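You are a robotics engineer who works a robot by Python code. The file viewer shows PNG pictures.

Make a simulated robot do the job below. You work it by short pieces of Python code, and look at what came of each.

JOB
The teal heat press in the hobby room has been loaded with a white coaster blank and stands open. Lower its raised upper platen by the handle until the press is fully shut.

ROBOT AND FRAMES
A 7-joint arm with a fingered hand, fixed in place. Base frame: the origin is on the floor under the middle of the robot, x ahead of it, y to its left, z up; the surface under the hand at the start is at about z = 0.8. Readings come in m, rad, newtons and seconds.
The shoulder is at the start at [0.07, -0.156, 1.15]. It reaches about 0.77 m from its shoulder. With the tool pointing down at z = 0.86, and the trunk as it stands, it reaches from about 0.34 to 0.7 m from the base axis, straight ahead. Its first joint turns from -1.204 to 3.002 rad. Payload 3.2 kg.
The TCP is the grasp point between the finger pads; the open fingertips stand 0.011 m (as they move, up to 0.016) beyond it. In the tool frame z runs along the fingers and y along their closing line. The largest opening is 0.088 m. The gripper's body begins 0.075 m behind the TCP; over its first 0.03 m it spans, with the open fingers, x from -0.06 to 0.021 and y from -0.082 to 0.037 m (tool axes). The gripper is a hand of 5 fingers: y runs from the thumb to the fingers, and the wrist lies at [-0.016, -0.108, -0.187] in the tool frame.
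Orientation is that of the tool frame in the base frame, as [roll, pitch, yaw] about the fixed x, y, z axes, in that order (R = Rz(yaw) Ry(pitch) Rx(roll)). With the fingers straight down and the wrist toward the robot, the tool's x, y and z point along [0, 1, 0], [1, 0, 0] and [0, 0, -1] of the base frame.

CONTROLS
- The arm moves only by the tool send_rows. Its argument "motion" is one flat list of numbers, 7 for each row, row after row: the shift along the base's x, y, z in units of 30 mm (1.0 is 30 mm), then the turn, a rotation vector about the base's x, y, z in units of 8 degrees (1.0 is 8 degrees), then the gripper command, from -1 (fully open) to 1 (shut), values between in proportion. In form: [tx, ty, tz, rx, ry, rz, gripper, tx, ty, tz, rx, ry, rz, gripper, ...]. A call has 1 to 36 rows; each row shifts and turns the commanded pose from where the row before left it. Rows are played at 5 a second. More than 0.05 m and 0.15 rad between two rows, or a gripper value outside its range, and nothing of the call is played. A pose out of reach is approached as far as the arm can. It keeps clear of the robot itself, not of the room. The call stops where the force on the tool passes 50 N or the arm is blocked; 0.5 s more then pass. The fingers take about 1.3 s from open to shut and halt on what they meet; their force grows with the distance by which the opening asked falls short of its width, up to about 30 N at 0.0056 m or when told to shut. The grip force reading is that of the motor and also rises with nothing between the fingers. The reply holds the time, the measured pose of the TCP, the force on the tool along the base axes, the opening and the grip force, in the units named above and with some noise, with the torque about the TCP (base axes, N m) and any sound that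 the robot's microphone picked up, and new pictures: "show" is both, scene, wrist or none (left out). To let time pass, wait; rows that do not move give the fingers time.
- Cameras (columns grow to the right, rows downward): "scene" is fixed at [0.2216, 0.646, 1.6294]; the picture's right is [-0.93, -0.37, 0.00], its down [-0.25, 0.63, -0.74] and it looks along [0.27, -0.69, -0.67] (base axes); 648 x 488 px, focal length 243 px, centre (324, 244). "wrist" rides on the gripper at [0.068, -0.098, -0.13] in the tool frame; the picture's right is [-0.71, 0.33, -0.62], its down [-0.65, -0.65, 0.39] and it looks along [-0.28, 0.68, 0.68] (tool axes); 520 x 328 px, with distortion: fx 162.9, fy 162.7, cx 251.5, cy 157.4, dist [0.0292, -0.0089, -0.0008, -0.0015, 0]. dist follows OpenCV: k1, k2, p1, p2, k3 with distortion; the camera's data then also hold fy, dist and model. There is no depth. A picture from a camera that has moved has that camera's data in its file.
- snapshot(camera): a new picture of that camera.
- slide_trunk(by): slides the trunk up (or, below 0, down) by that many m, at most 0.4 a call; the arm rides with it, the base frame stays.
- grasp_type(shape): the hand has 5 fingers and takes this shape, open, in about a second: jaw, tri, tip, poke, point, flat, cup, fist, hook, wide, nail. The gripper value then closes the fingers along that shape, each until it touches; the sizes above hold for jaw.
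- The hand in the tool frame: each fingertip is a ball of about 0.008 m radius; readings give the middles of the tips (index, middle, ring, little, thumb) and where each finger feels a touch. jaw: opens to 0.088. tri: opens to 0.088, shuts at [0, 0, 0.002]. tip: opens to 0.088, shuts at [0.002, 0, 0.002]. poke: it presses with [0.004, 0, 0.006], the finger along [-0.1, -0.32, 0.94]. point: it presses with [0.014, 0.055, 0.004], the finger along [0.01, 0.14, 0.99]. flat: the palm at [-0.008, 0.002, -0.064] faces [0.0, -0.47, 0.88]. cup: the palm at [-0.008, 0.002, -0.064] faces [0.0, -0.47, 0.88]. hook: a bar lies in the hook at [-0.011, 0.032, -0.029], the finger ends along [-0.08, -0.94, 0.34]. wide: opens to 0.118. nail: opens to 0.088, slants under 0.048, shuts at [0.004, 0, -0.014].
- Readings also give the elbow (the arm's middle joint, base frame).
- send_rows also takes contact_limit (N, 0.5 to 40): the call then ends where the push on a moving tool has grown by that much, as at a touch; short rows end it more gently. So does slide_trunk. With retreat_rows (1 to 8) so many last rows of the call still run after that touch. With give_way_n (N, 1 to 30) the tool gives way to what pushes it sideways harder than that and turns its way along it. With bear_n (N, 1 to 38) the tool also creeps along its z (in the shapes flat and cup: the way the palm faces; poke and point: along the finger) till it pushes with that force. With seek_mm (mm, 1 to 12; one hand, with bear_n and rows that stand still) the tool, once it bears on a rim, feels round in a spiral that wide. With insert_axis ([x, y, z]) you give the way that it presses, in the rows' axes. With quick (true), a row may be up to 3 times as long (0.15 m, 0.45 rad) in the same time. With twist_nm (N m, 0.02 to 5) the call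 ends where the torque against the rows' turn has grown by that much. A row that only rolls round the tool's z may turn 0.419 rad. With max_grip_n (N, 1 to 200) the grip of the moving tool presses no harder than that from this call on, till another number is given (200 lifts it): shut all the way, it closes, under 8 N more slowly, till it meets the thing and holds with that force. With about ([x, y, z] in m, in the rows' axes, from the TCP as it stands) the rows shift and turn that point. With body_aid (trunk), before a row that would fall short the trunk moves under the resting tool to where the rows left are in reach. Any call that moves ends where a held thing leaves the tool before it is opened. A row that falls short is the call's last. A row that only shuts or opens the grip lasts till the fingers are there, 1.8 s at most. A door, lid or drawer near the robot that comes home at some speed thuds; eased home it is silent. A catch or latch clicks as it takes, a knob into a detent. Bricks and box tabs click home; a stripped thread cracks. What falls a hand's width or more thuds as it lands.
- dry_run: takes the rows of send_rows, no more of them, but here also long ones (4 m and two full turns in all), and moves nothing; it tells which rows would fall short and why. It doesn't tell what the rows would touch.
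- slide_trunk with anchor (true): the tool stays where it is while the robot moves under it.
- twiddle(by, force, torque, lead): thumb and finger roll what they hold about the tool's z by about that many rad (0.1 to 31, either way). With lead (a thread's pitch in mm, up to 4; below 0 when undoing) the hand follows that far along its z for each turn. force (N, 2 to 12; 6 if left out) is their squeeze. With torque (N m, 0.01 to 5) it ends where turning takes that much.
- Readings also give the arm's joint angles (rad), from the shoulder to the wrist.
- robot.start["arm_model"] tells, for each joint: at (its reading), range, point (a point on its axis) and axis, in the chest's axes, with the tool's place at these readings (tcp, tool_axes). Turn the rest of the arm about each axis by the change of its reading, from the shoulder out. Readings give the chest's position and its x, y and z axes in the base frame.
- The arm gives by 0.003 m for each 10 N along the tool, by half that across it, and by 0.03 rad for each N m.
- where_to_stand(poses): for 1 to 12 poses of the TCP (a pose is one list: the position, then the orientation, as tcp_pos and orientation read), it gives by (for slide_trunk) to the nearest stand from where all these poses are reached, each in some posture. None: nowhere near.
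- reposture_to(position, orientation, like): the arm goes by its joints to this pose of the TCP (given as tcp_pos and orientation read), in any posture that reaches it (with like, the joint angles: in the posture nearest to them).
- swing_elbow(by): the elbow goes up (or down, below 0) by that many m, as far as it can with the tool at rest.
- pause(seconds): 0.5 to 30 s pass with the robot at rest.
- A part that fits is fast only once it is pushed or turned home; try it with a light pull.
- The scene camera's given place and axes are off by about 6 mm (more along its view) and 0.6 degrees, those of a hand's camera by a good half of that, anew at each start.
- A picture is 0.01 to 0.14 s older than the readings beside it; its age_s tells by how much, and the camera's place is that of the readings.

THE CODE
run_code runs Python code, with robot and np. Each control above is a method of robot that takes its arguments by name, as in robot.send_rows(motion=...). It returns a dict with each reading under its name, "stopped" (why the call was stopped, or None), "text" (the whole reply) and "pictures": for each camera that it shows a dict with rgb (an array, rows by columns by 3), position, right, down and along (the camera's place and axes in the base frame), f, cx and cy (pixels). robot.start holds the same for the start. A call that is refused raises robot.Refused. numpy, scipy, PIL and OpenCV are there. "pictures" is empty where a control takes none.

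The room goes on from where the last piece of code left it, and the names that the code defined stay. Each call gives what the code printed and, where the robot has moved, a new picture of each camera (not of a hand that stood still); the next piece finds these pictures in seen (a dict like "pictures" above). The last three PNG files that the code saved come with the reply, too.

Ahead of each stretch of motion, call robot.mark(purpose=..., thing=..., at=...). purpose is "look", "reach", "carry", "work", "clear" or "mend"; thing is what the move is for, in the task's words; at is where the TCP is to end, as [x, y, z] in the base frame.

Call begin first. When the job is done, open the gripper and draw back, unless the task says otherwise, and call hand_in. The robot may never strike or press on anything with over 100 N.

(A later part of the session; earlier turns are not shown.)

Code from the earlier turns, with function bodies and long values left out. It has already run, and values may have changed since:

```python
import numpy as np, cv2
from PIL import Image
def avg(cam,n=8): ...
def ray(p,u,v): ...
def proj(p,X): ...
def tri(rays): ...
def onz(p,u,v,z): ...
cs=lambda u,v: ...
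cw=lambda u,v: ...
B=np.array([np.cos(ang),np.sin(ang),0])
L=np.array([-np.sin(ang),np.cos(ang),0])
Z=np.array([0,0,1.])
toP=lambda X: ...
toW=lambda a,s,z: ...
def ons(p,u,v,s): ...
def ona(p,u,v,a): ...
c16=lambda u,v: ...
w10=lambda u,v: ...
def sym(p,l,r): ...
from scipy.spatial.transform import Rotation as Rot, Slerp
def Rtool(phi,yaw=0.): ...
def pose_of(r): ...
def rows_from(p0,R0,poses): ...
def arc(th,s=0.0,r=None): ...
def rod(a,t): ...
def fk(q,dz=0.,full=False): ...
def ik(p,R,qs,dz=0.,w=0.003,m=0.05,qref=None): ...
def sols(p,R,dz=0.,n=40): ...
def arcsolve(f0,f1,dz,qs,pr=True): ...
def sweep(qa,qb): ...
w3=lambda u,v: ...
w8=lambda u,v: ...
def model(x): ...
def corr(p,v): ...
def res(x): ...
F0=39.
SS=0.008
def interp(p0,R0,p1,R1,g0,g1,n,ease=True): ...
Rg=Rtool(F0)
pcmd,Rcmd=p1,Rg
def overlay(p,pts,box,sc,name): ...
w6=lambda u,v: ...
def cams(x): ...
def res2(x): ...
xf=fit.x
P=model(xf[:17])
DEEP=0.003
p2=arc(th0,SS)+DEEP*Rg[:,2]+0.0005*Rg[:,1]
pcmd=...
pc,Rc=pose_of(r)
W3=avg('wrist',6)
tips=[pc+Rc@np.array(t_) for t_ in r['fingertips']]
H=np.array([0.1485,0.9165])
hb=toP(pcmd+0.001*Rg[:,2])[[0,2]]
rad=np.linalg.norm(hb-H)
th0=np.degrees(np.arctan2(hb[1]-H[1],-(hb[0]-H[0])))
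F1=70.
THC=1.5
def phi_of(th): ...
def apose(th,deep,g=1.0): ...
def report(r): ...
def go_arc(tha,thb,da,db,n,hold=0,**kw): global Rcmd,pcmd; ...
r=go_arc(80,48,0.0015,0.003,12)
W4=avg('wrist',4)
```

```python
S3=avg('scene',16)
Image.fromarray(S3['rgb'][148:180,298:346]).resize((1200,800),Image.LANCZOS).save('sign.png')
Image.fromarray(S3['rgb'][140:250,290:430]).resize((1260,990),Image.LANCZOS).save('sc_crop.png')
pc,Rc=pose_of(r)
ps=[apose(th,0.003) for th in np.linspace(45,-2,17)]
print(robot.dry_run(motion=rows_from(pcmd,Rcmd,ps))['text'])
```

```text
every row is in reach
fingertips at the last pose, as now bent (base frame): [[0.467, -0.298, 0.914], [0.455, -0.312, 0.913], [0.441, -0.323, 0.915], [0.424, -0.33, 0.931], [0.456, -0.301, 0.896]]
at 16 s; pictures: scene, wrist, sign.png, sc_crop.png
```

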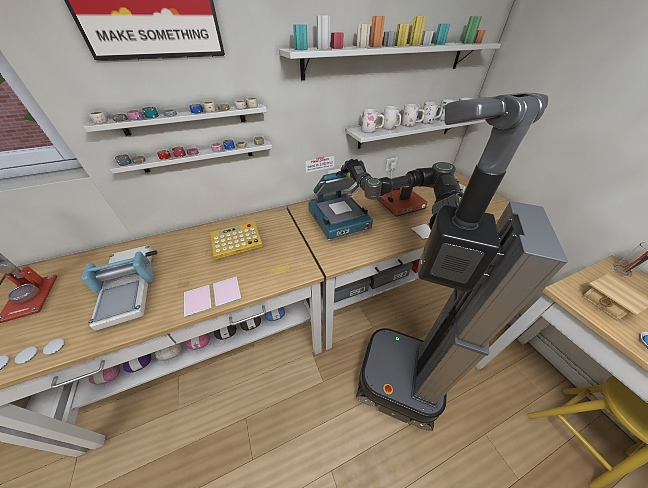

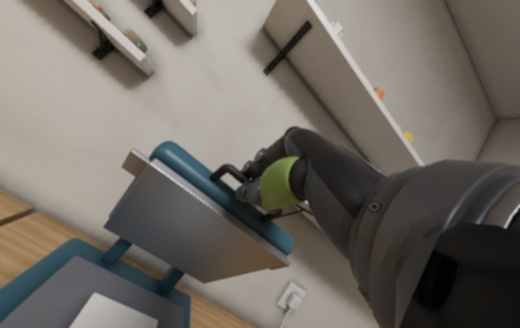

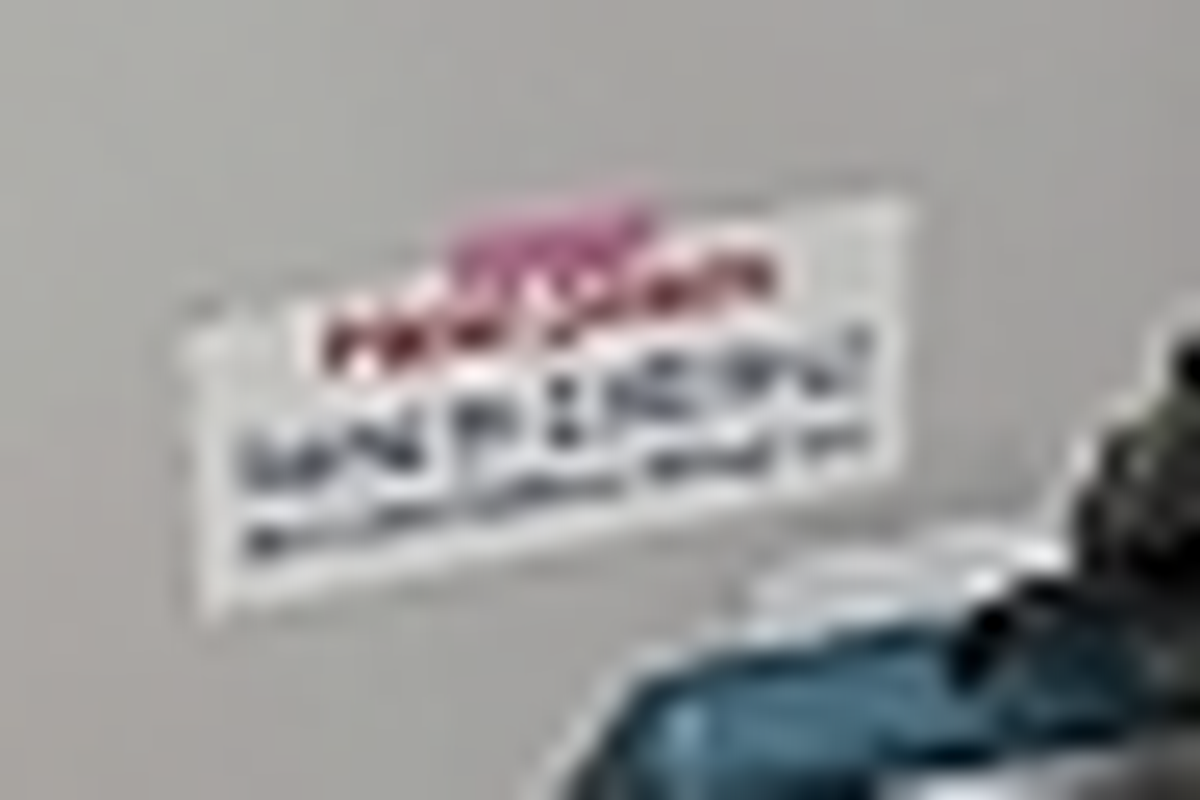

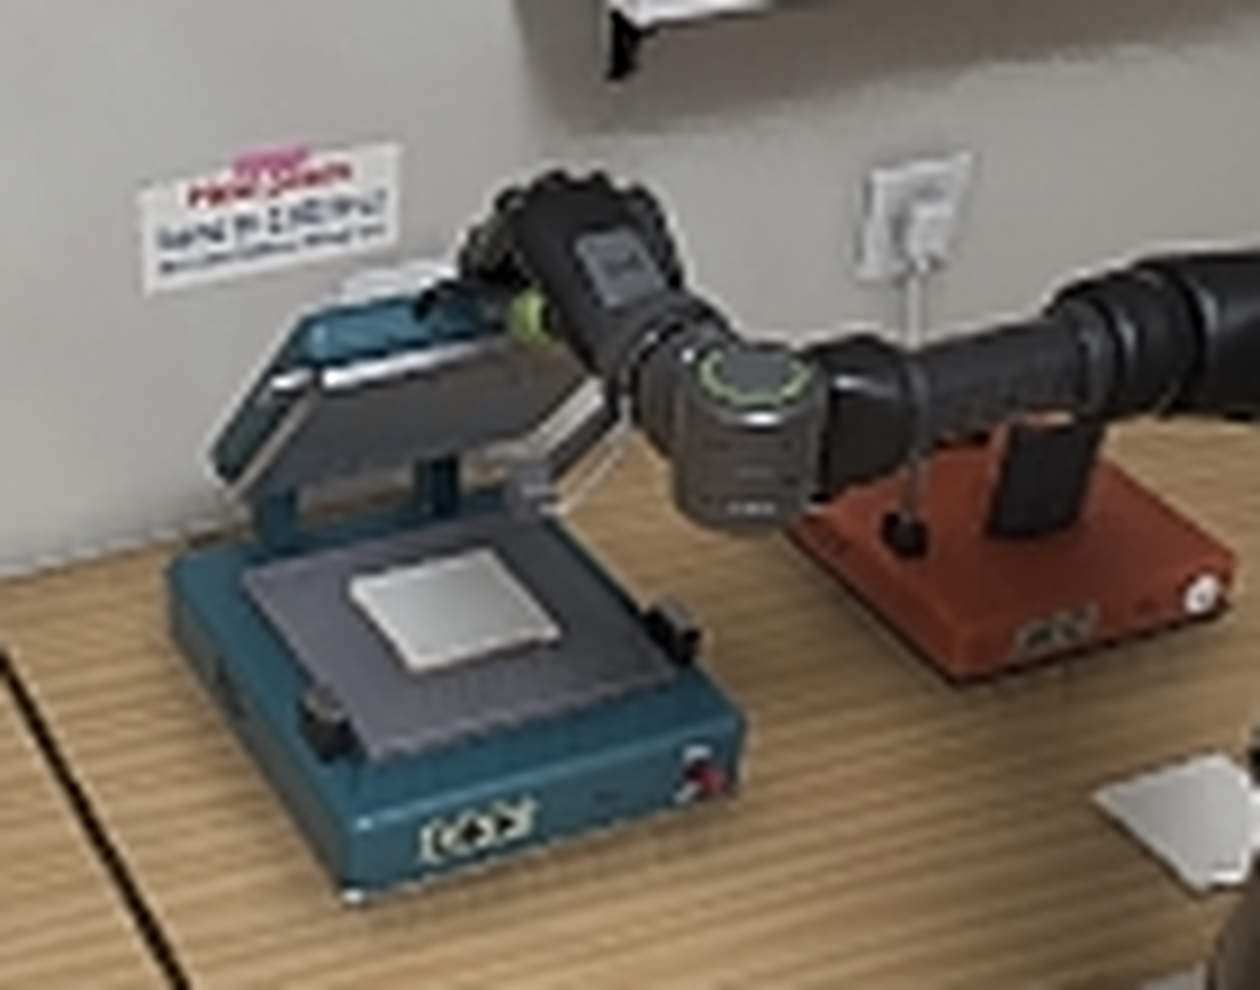

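```python
r=go_arc(48,10,0.003,0.004,14)
W4=avg('wrist',4);S4=avg('scene',4)
overlay(W4,[],(60,90,340,328),5,'wr_crop.png')
Image.fromarray(S4['rgb'][160:260,290:430]).resize((1260,900),Image.LANCZOS).save('sc_crop.png')
```

```text
clock: 19.6
tcp_pos: [0.4615, -0.3053, 0.9628]
orientation: [1.963, 0.005, 0.786]
wrist_force: [3.7, -3.5, -0.2]
torque: [-0.08, 0.01, 0.04]
finger_gap: 0.0026
gripper_force: 19.7
shape: jaw
fingertips: [[0.0092, 0.009, 0.0011], [-0.0099, 0.0081, 0.0033], [-0.0279, 0.0096, 0.0007], [-0.0444, 0.0224, -0.012], [0.001, -0.009, 0.0027]]
touch: [[0.0094, 0.0044, -0.0031], [-0.0103, 0.0039, -0.0012], [-0.0276, 0.004, -0.0018], -, [0.0004, -0.0047, -0.0028]]
joint angles: [1.524, 1.201, 0.848, 2.197, -0.545, 2.021, -1.045]
elbow: [0.1785, -0.3805, 1.1148]
joints allow a turn about the tool's z of: [0.0, -1.571]
trunk travel left (down, up): [-0.775, 0.065]
chest position: [0.0005, -0.003, 1.1382]
chest axes: [[1.0, 0.0001, -0.0013], [-0.0001, 1.0, 0.0021], [0.0013, -0.0021, 1.0]]
tcp [-121.41     8.273  962.8  ] th 9.7 r 273.9 F radial -5.1 tang(open+) 0.7 side 0.1 cmd [-122.437    8.     963.385]
at 20 s; pictures: scene, wrist, wr_crop.png, sc_crop.png
```

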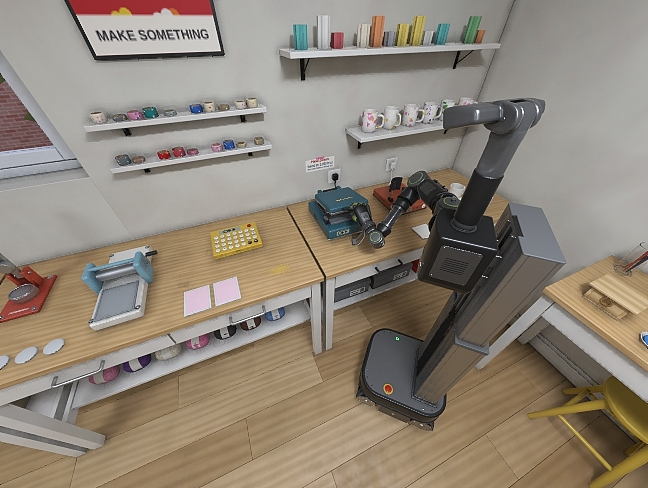

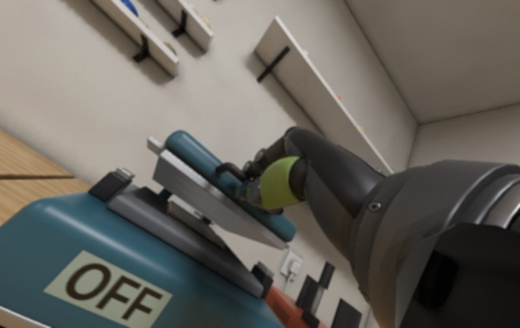

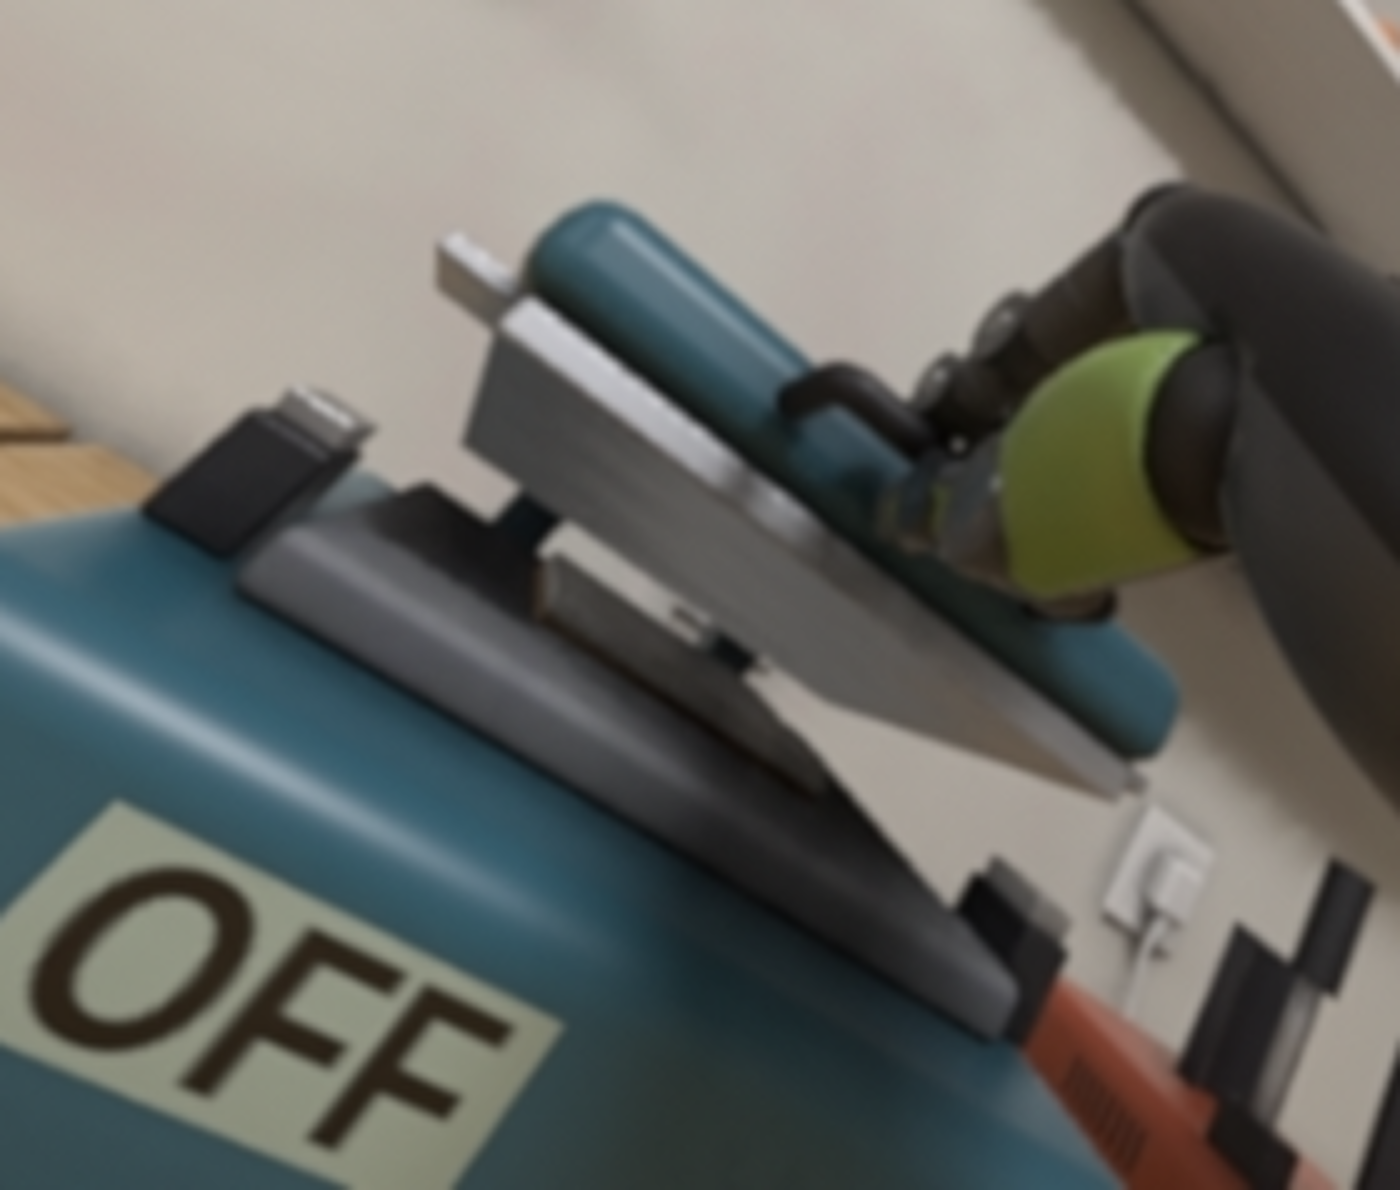

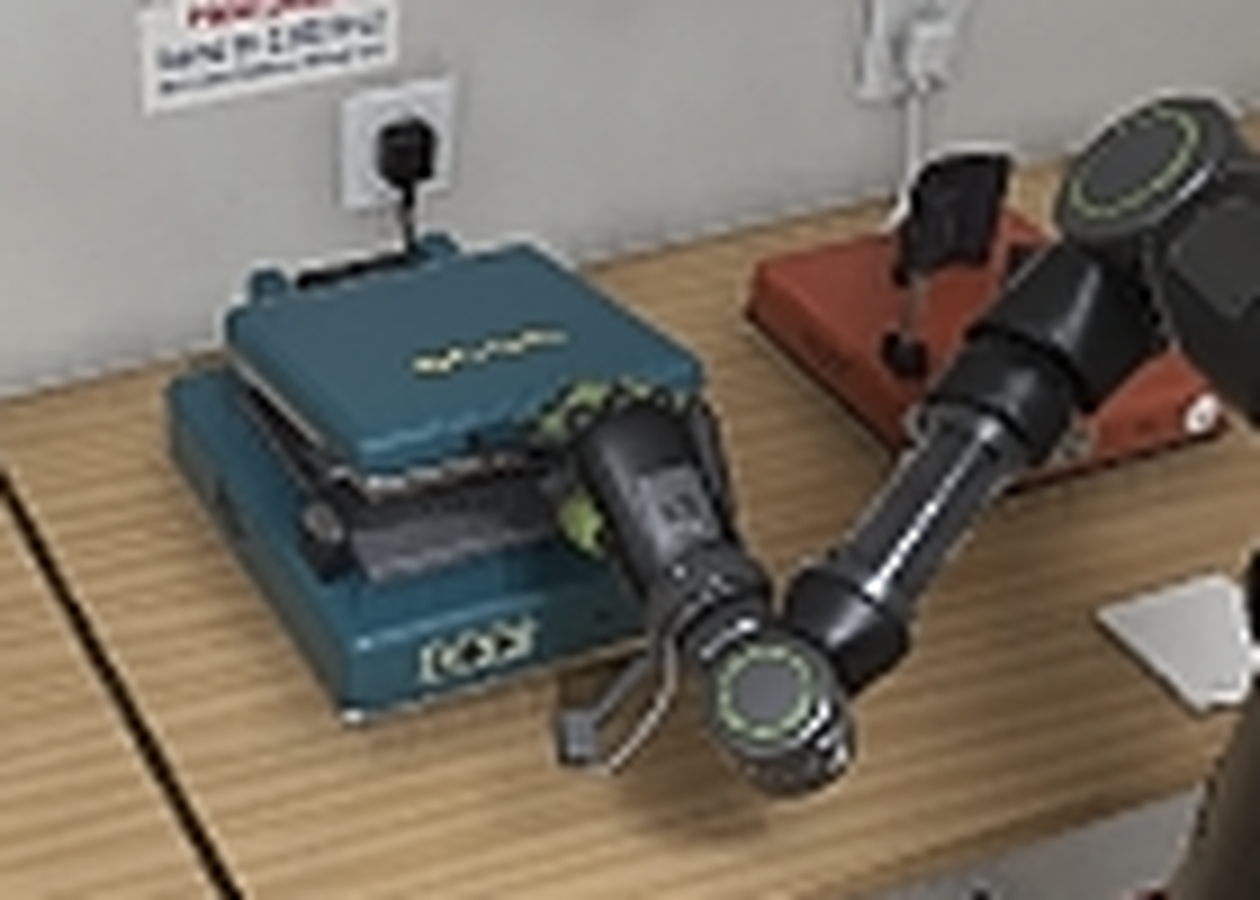

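```python
Rk=Rcmd.copy()
ps=[]
for i,th in enumerate(np.linspace(10,-1.0,15)[1:]):
    dp=0.004+0.0012*min(1,(i+1)/4)
    ps.append((arc(th,SS)+dp*Rk[:,2],Rk,1.0))
print(robot.dry_run(motion=rows_from(pcmd,Rcmd,ps))['text'])
r=robot.send_rows(motion=rows_from(pcmd,Rcmd,ps),contact_limit=10)
print(r['text']);report(r)
W5=avg('wrist',5);S5=avg('scene',5)
overlay(W5,[],(90,100,330,300),6,'wr_crop.png')
Image.fromarray(S5['rgb'][160:260,290:430]).resize((1260,900),Image.LANCZOS).save('sc_crop.png')
```

```text
every row is in reach
fingertips at the last pose, as now bent (base frame): [[0.468, -0.3, 0.918], [0.456, -0.315, 0.916], [0.442, -0.326, 0.918], [0.426, -0.333, 0.935], [0.458, -0.301, 0.901]]
clock: 22.3
tcp_pos: [0.4582, -0.3047, 0.9231]
orientation: [1.972, 0.008, 0.794]
wrist_force: [1.4, -0.5, -12.0]
torque: [-0.07, -0.02, 0.03]
finger_gap: 0.0014
gripper_force: 19.9
shape: jaw
fingertips: [[0.0072, 0.0057, 0.0], [-0.0101, 0.0065, 0.0017], [-0.0269, 0.0074, -0.0016], [-0.0444, 0.0224, -0.012], [0.0001, -0.0119, 0.0015]]
touch: [[0.0087, 0.0018, -0.0038], [-0.0099, 0.0006, -0.0021], [-0.0265, 0.0005, -0.003], -, [0.0007, -0.0081, -0.0027]]
joint angles: [1.227, 1.169, 1.059, 2.098, -0.628, 2.012, -1.025]
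elbow: [0.1782, -0.3766, 1.084]
joints allow a turn about the tool's z of: [0.0, -1.745]
trunk travel left (down, up): [-0.762, 0.078]
chest position: [0.0012, -0.0029, 1.1362]
chest axes: [[1.0, 0.0, -0.002], [0.0, 1.0, 0.0025], [0.002, -0.0025, 1.0]]
heard: click
stopped in row 11: the force on the tool changed by as much as was asked; the commanded pose now lies on the row's line, as far along as the tool got
tcp [-124.168    6.364  923.1  ] th 1.4 r 272.7 F radial -1.6 tang(open+) -12.0 side 0.6 cmd [-122.437    8.     963.385]
at 22 s; pictures: scene, wrist, wr_crop.png, sc_crop.png
```

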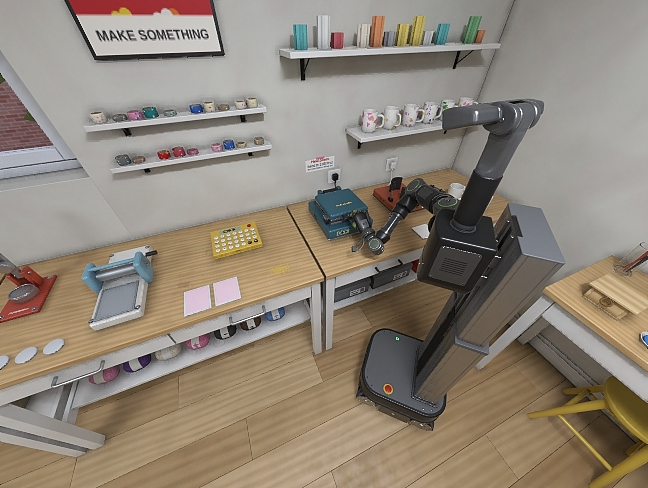

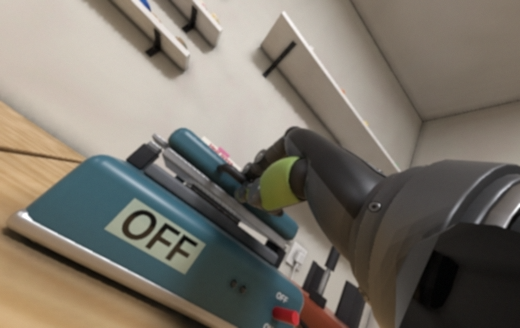

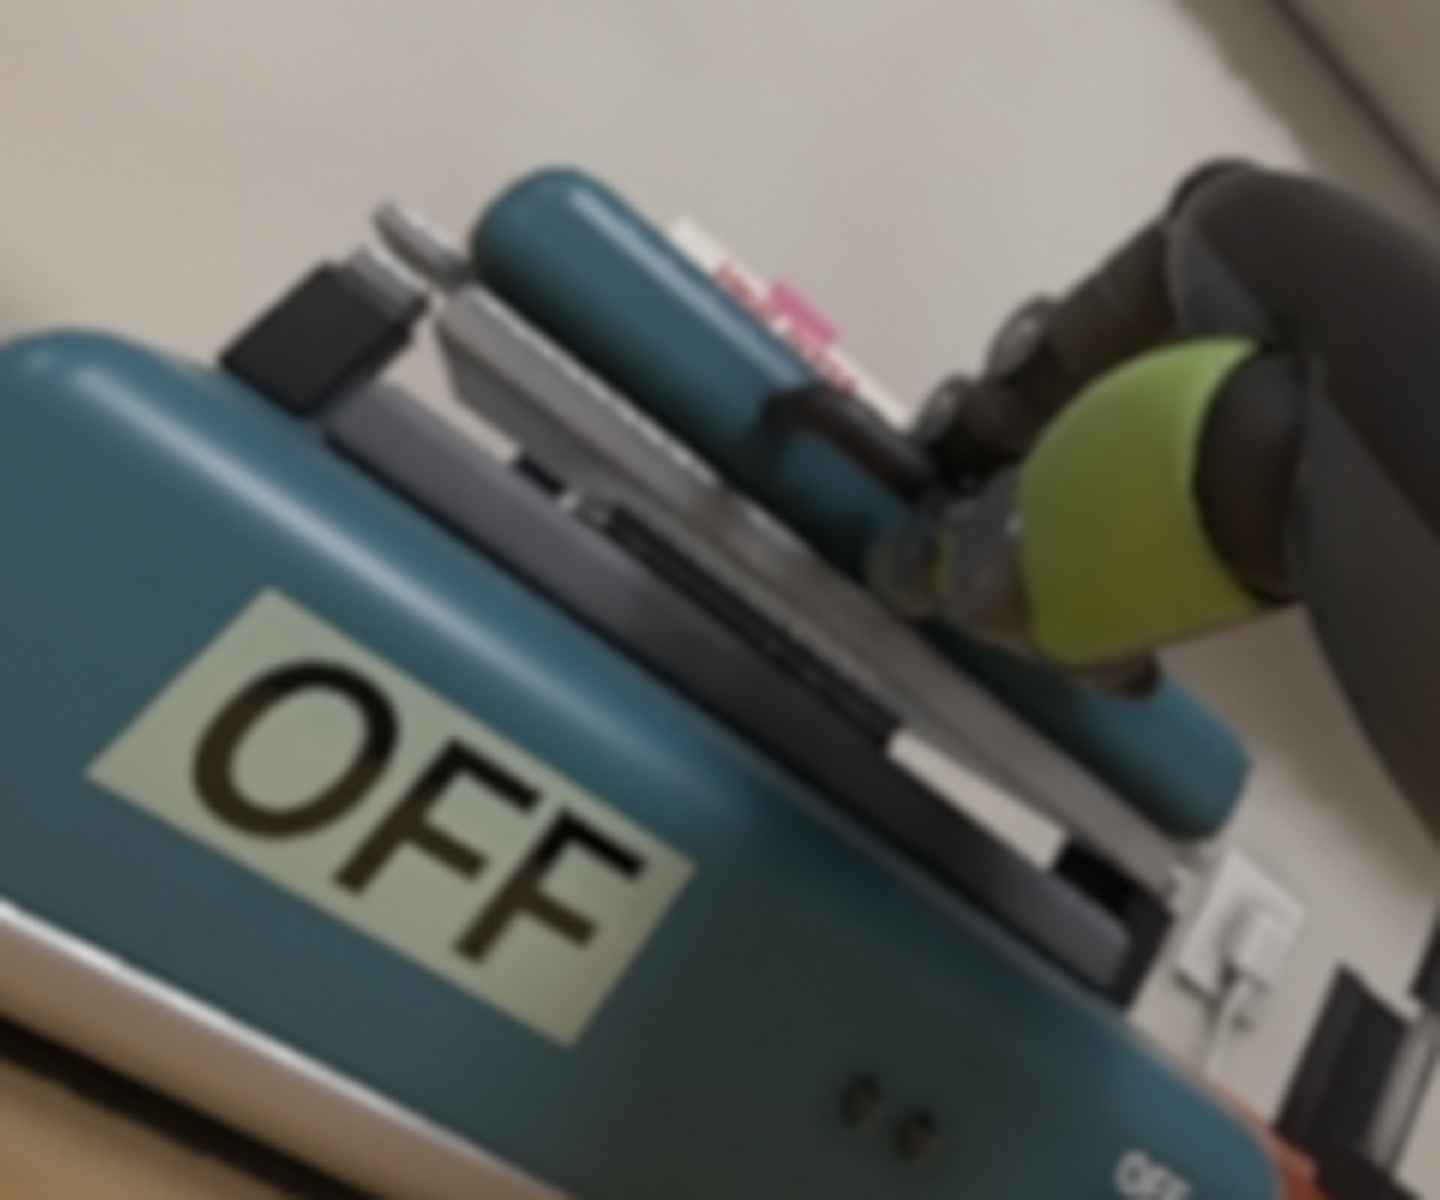

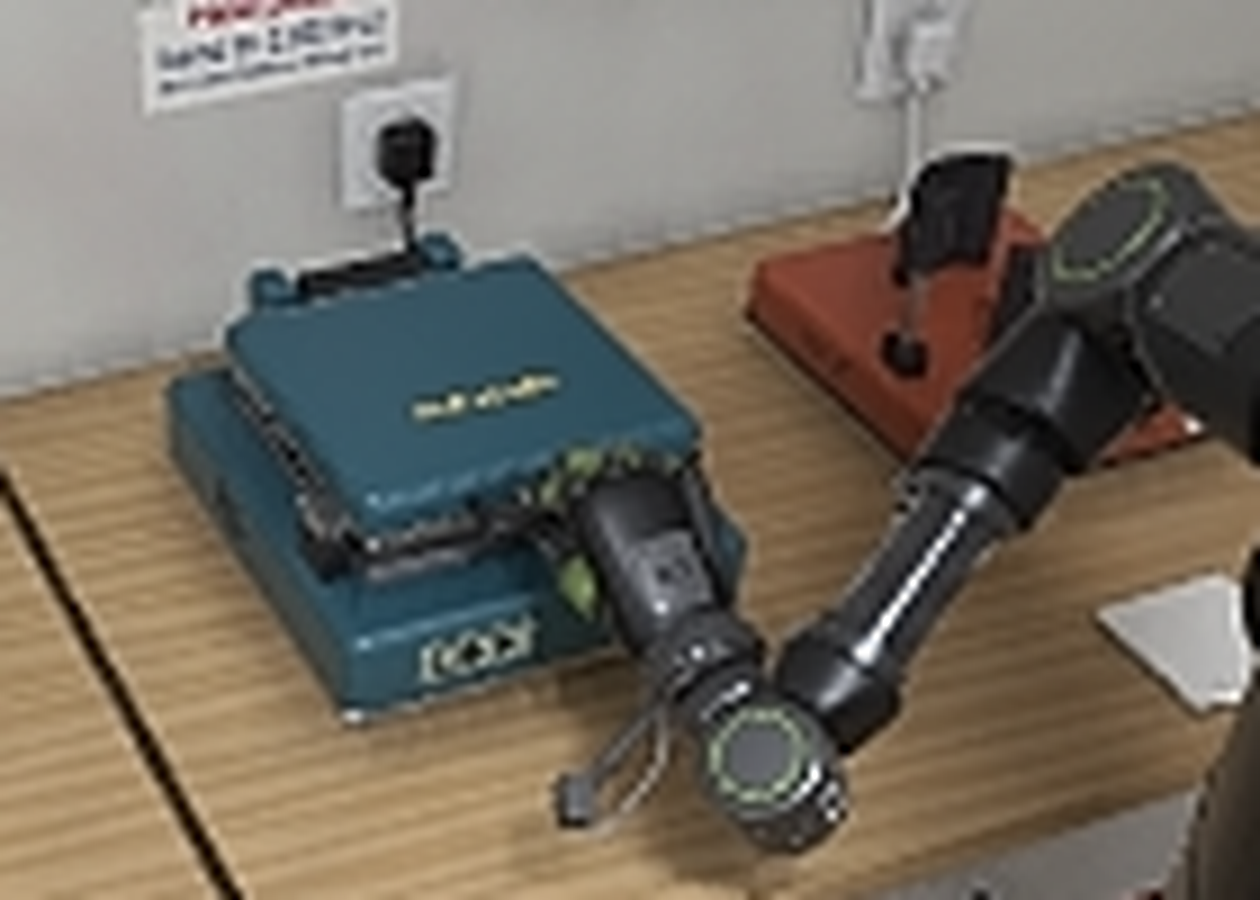

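```python
rows=[]
for i in range(10): rows+=[0,0,-0.0012/0.03,0,0,0,1.0]
r=robot.send_rows(motion=rows,contact_limit=20)
print(r['text']);report(r)
W5=avg('wrist',5)
overlay(W5,[],(90,100,330,300),6,'wr_crop.png')
```

```text
clock: 24.6
tcp_pos: [0.4592, -0.3032, 0.9178]
orientation: [1.964, -0.001, 0.794]
wrist_force: [3.2, -2.8, 2.0]
torque: [-0.04, 0.05, 0.1]
finger_gap: 0.0061
gripper_force: 20.4
shape: jaw
fingertips: [[0.0085, 0.0104, 0.0012], [-0.0101, 0.0071, 0.0032], [-0.0281, 0.0101, 0.0003], [-0.0444, 0.0224, -0.012], [0.0003, -0.0054, 0.0004]]
touch: [[0.0096, 0.0074, -0.0054], [-0.0101, 0.0046, -0.0035], [-0.0282, 0.006, -0.0031], -, [0.0, -0.003, -0.0047]]
joint angles: [1.185, 1.157, 1.087, 2.07, -0.642, 2.014, -1.009]
elbow: [0.1802, -0.3708, 1.0766]
joints allow a turn about the tool's z of: [0.0, -1.745]
trunk travel left (down, up): [-0.762, 0.078]
chest position: [0.0028, -0.0035, 1.1354]
chest axes: [[1.0, -0.0001, -0.0009], [0.0001, 1.0, 0.002], [0.0009, -0.002, 1.0]]
tcp [-124.522    8.132  917.8  ] th 0.3 r 273.0 F radial -4.2 tang(open+) 2.0 side 0.3 cmd [-122.437    8.     963.385]
at 25 s; pictures: scene, wrist, wr_crop.png
```

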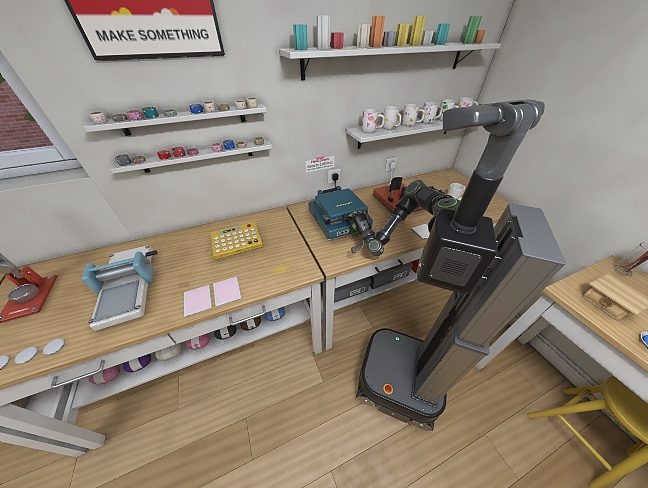

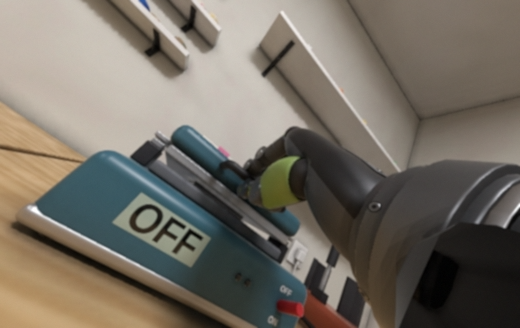

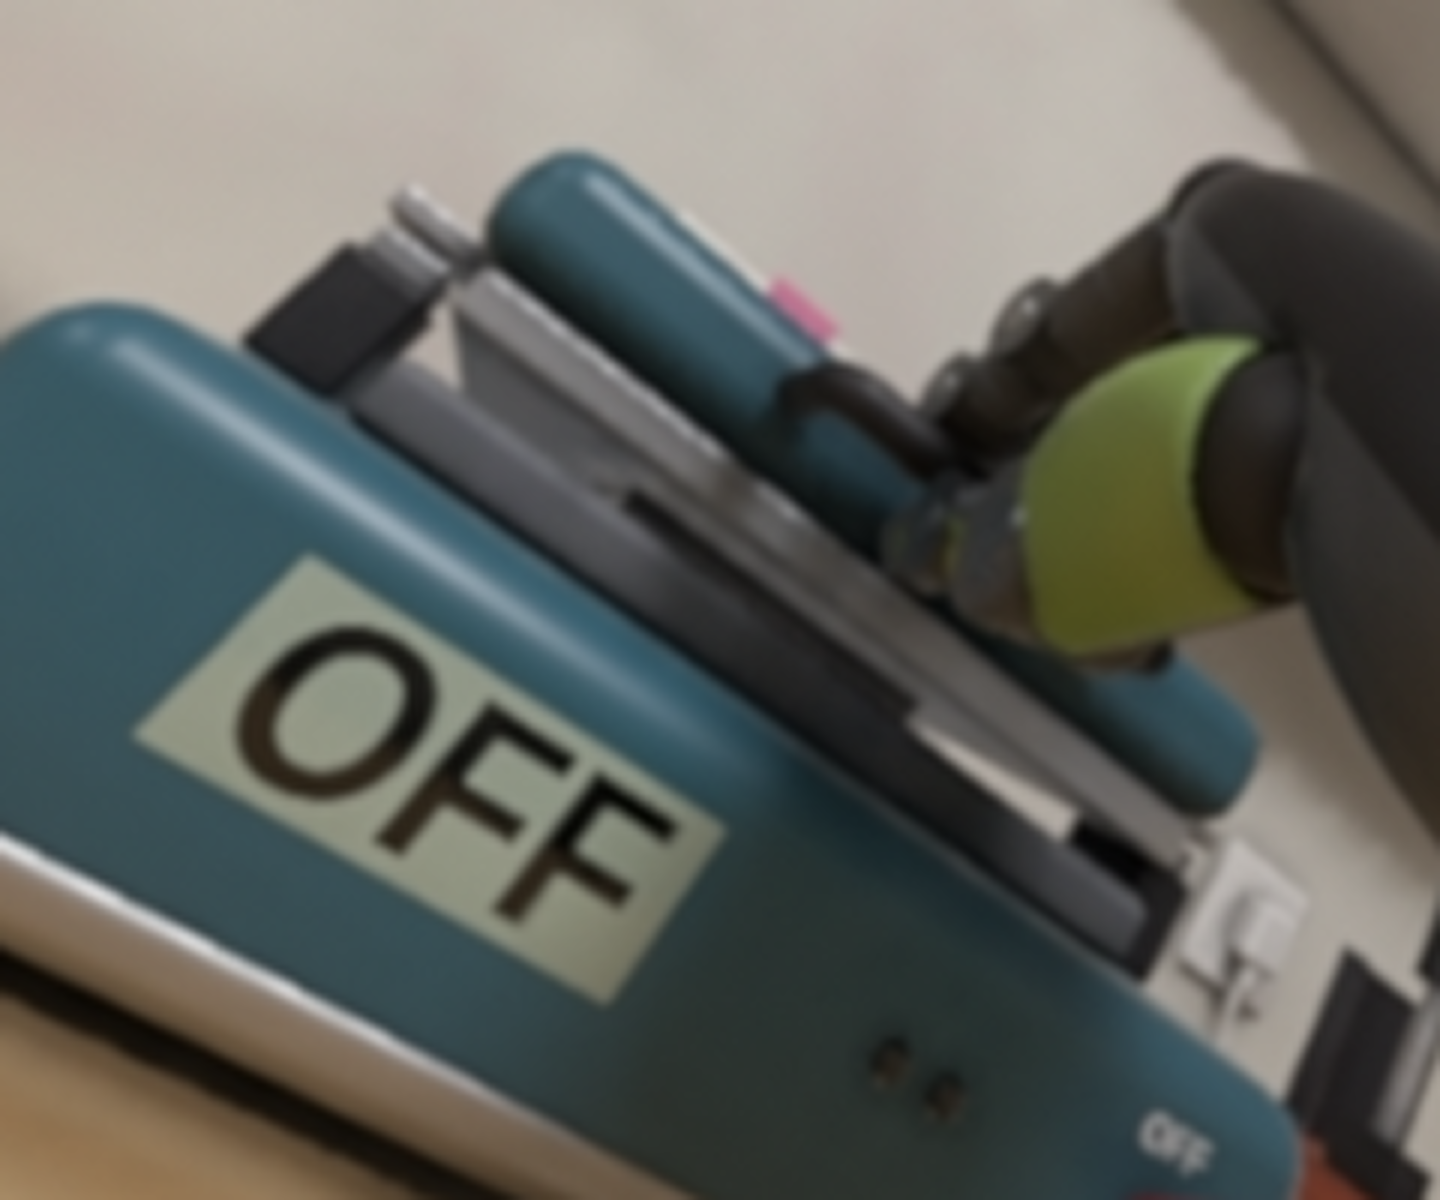

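```python
rows=[]
for i in range(6): rows+=list(B*0.0002/0.03+np.array([0,0,-0.0012/0.03]))+[0,0,0,1.0]
rows+=[0,0,0,0,0,0,1.0]*2
r=robot.send_rows(motion=[float(x) for x in rows],contact_limit=12)
print(r['text']);report(r)
W6=avg('wrist',6)
overlay(W6,[],(90,100,330,300),6,'wr_crop.png')
a_=cv2.resize(W5['rgb'][120:190,125:205],None,fx=9,fy=9,interpolation=cv2.INTER_CUBIC);b_=cv2.resize(W6['rgb'][120:190,125:205],None,fx=9,fy=9,interpolation=cv2.INTER_CUBIC)
Image.fromarray(np.hstack([a_,b_])).save('cmp.png')
```

```text
clock: 26.4
tcp_pos: [0.4596, -0.3032, 0.9153]
orientation: [1.958, -0.011, 0.792]
wrist_force: [3.7, -2.6, 12.7]
mean force: [2.75, -3.12, 12.83]
torque: [0.0, 0.11, 0.08]
finger_gap: 0.0037
gripper_force: 20.2
shape: jaw
fingertips: [[0.0094, 0.0111, 0.0018], [-0.0101, 0.0071, 0.0032], [-0.0277, 0.0107, -0.0005], [-0.0444, 0.0224, -0.012], [0.0, -0.0044, 0.0013]]
touch: [[0.0085, 0.0087, -0.0066], [-0.0096, 0.0071, -0.0036], [-0.0274, 0.0084, -0.0047], -, [0.0002, -0.0007, -0.006]]
joint angles: [1.138, 1.152, 1.129, 2.049, -0.661, 2.007, -1.002]
elbow: [0.1771, -0.3717, 1.072]
joints allow a turn about the tool's z of: [0.0, -1.745]
trunk travel left (down, up): [-0.762, 0.078]
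chest position: [-0.0012, -0.002, 1.1354]
chest axes: [[1.0, 0.0, 0.0006], [0.0, 1.0, 0.0012], [-0.0006, -0.0012, 1.0]]
tcp [-124.239    8.415  915.3  ] th -0.3 r 272.7 F radial -4.2 tang(open+) 12.8 side -0.3 cmd [-122.437    8.     963.385]
at 26 s; pictures: scene, wrist, wr_crop.png, cmp.png
```

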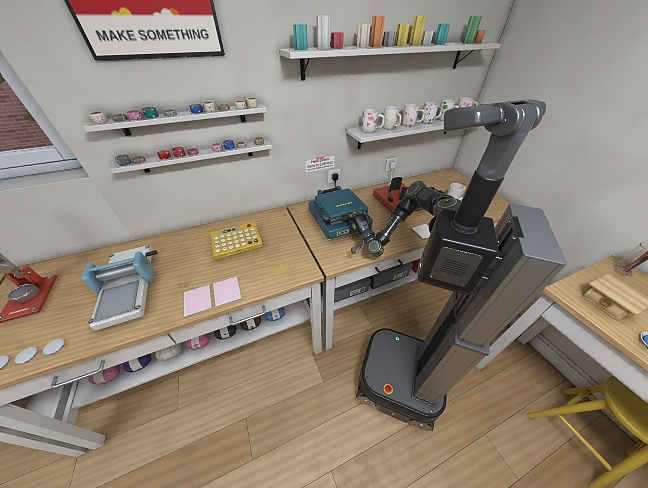

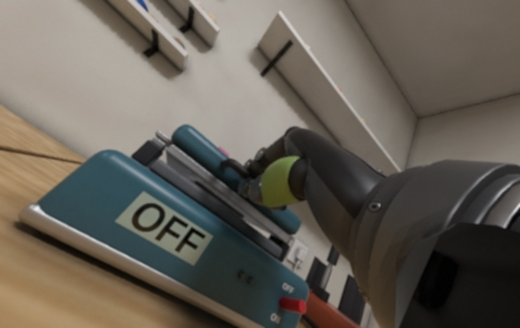

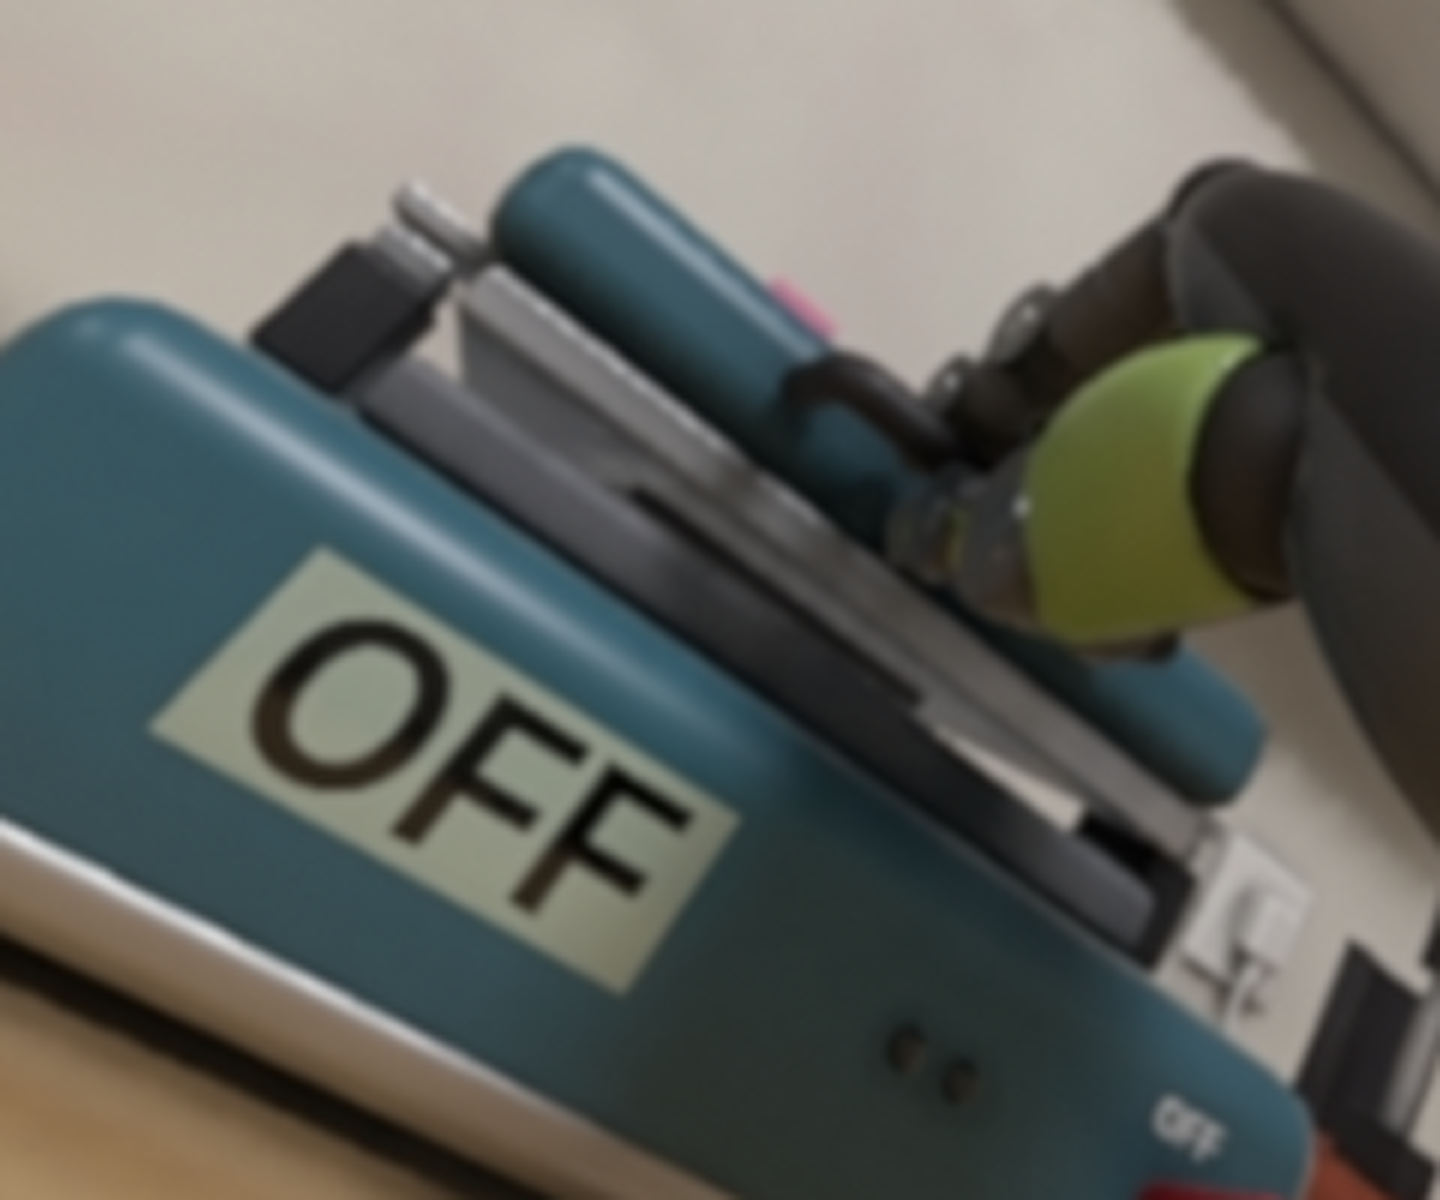

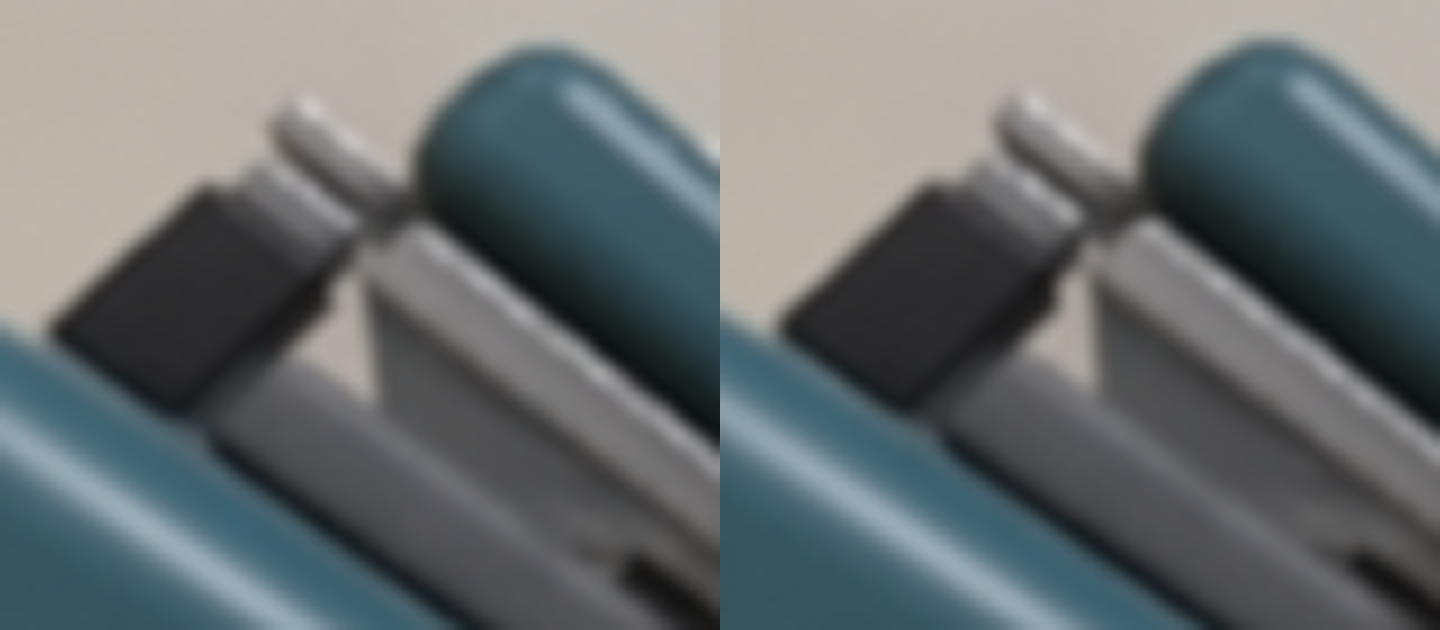

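```python
pc,Rc=pose_of(r)
zt=Rc[:,2]
pa=pc+np.array([0,0,0.005])
rel=[(pc+np.array([0,0,0.003]),Rc,0.3),(pa,Rc,0.3),(pa,Rc,0.3)]
ret=[]
offs=[(0.006,0.0,0.3),(0.018,0.0,0.3),(0.033,0.002,0.2),(0.047,0.010,0.0),(0.058,0.025,-0.3),(0.066,0.045,-0.6),(0.071,0.067,-0.9),(0.074,0.087,-1),(0.075,0.10,-1),(0.075,0.105,-1)]
for b_,u_,g_ in offs: ret.append((pa-b_*zt+u_*Z,Rc,g_))
rows=rows_from(pc,Rc,rel+ret)
dr=robot.dry_run(motion=rows);print(dr['text'])
if 'every row is in reach' in dr['text']:
    robot.mark(purpose="clear",thing="handle of the heat press's upper platen",at=[float(x) for x in ret[-1][0]])
    r=robot.send_rows(motion=rows);print(r['text'])
    W7=avg('wrist',6);S7=avg('scene',6)
    overlay(W7,[],(20,120,320,328),5,'wr_crop.png')
    Image.fromarray(S7['rgb'][160:260,290:430]).resize((1260,900),Image.LANCZOS).save('sc_crop.png')
```

```text
would fall short: row 11, 12 (row 11: joint 4, 6 at its end (1 is at the shoulder); short by 0.007 m and 0.0 rad; the last pose is in reach with the trunk moved by 0.05 m; with body_aid the robot looks for a place from which the rows are in reach)
fingertips at the last pose, as now bent (base frame): [[0.421, -0.253, 1.055], [0.407, -0.267, 1.051], [0.393, -0.278, 1.055], [0.377, -0.285, 1.07], [0.41, -0.255, 1.041]]
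at 26 s; pictures: scene, wrist
```

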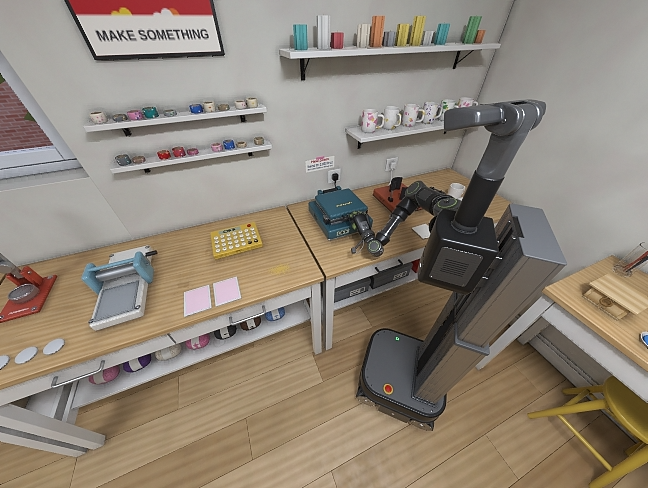

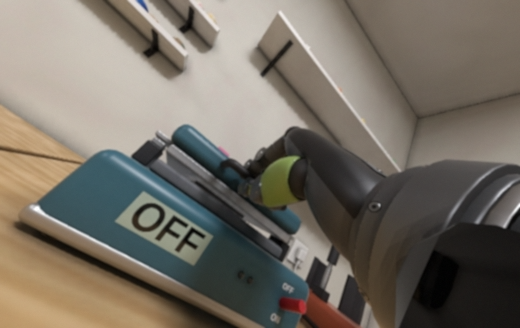

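```python
ok=False
for sh,dphi in [(0.04,0),(0.05,-10),(0.07,-10),(0.08,-20)]:
    ret=[]
    for b_,u_,g_ in offs:
        w_=u_/0.105
        ret.append((pa-b_*0.9*zt+u_*Z+sh*w_*L,Rot.from_rotvec(-L*np.radians(dphi*w_)).as_matrix()@Rc,g_))
    rows=rows_from(pc,Rc,rel+ret)
    dr=robot.dry_run(motion=rows);print(sh,dphi,dr['text'])
    if 'every row is in reach' in dr['text']: ok=True;break
if ok:
    robot.mark(purpose="clear",thing="handle of the heat press's upper platen",at=[float(x) for x in ret[-1][0]])
    r=robot.send_rows(motion=rows);print(r['text'])
    W7=avg('wrist',6);S7=avg('scene',6)
    overlay(W7,[],(20,120,320,328),5,'wr_crop.png')
    Image.fromarray(S7['rgb'][160:260,290:430]).resize((1260,900),Image.LANCZOS).save('sc_crop.png')
```

```text
0.04 0 every row is in reach
fingertips at the last pose, as now bent (base frame): [[0.454, -0.23, 1.052], [0.44, -0.243, 1.048], [0.427, -0.255, 1.052], [0.41, -0.262, 1.067], [0.443, -0.232, 1.038]]
clock: 30.2
tcp_pos: [0.4434, -0.2317, 1.0411]
orientation: [1.968, -0.001, 0.793]
wrist_force: [0.2, -0.6, 0.3]
torque: [0.01, -0.04, 0.02]
finger_gap: 0.088
gripper_force: 0.1
shape: jaw
fingertips: [[0.0092, 0.0495, -0.0012], [-0.0094, 0.0523, 0.004], [-0.026, 0.0509, -0.0008], [-0.0454, 0.0459, -0.0184], [0.0, -0.0533, 0.0033]]
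joint angles: [0.656, 1.131, 1.951, 2.433, -0.846, 2.007, -1.655]
elbow: [0.1535, -0.3704, 1.0383]
joints allow a turn about the tool's z of: [0.873, -0.175]
trunk travel left (down, up): [-0.762, 0.078]
chest position: [0.0007, -0.001, 1.1347]
chest axes: [[1.0, 0.0, -0.0003], [0.0, 1.0, 0.0014], [0.0003, -0.0014, 1.0]]
at 30 s; pictures: scene, wrist, wr_crop.png, sc_crop.png
```

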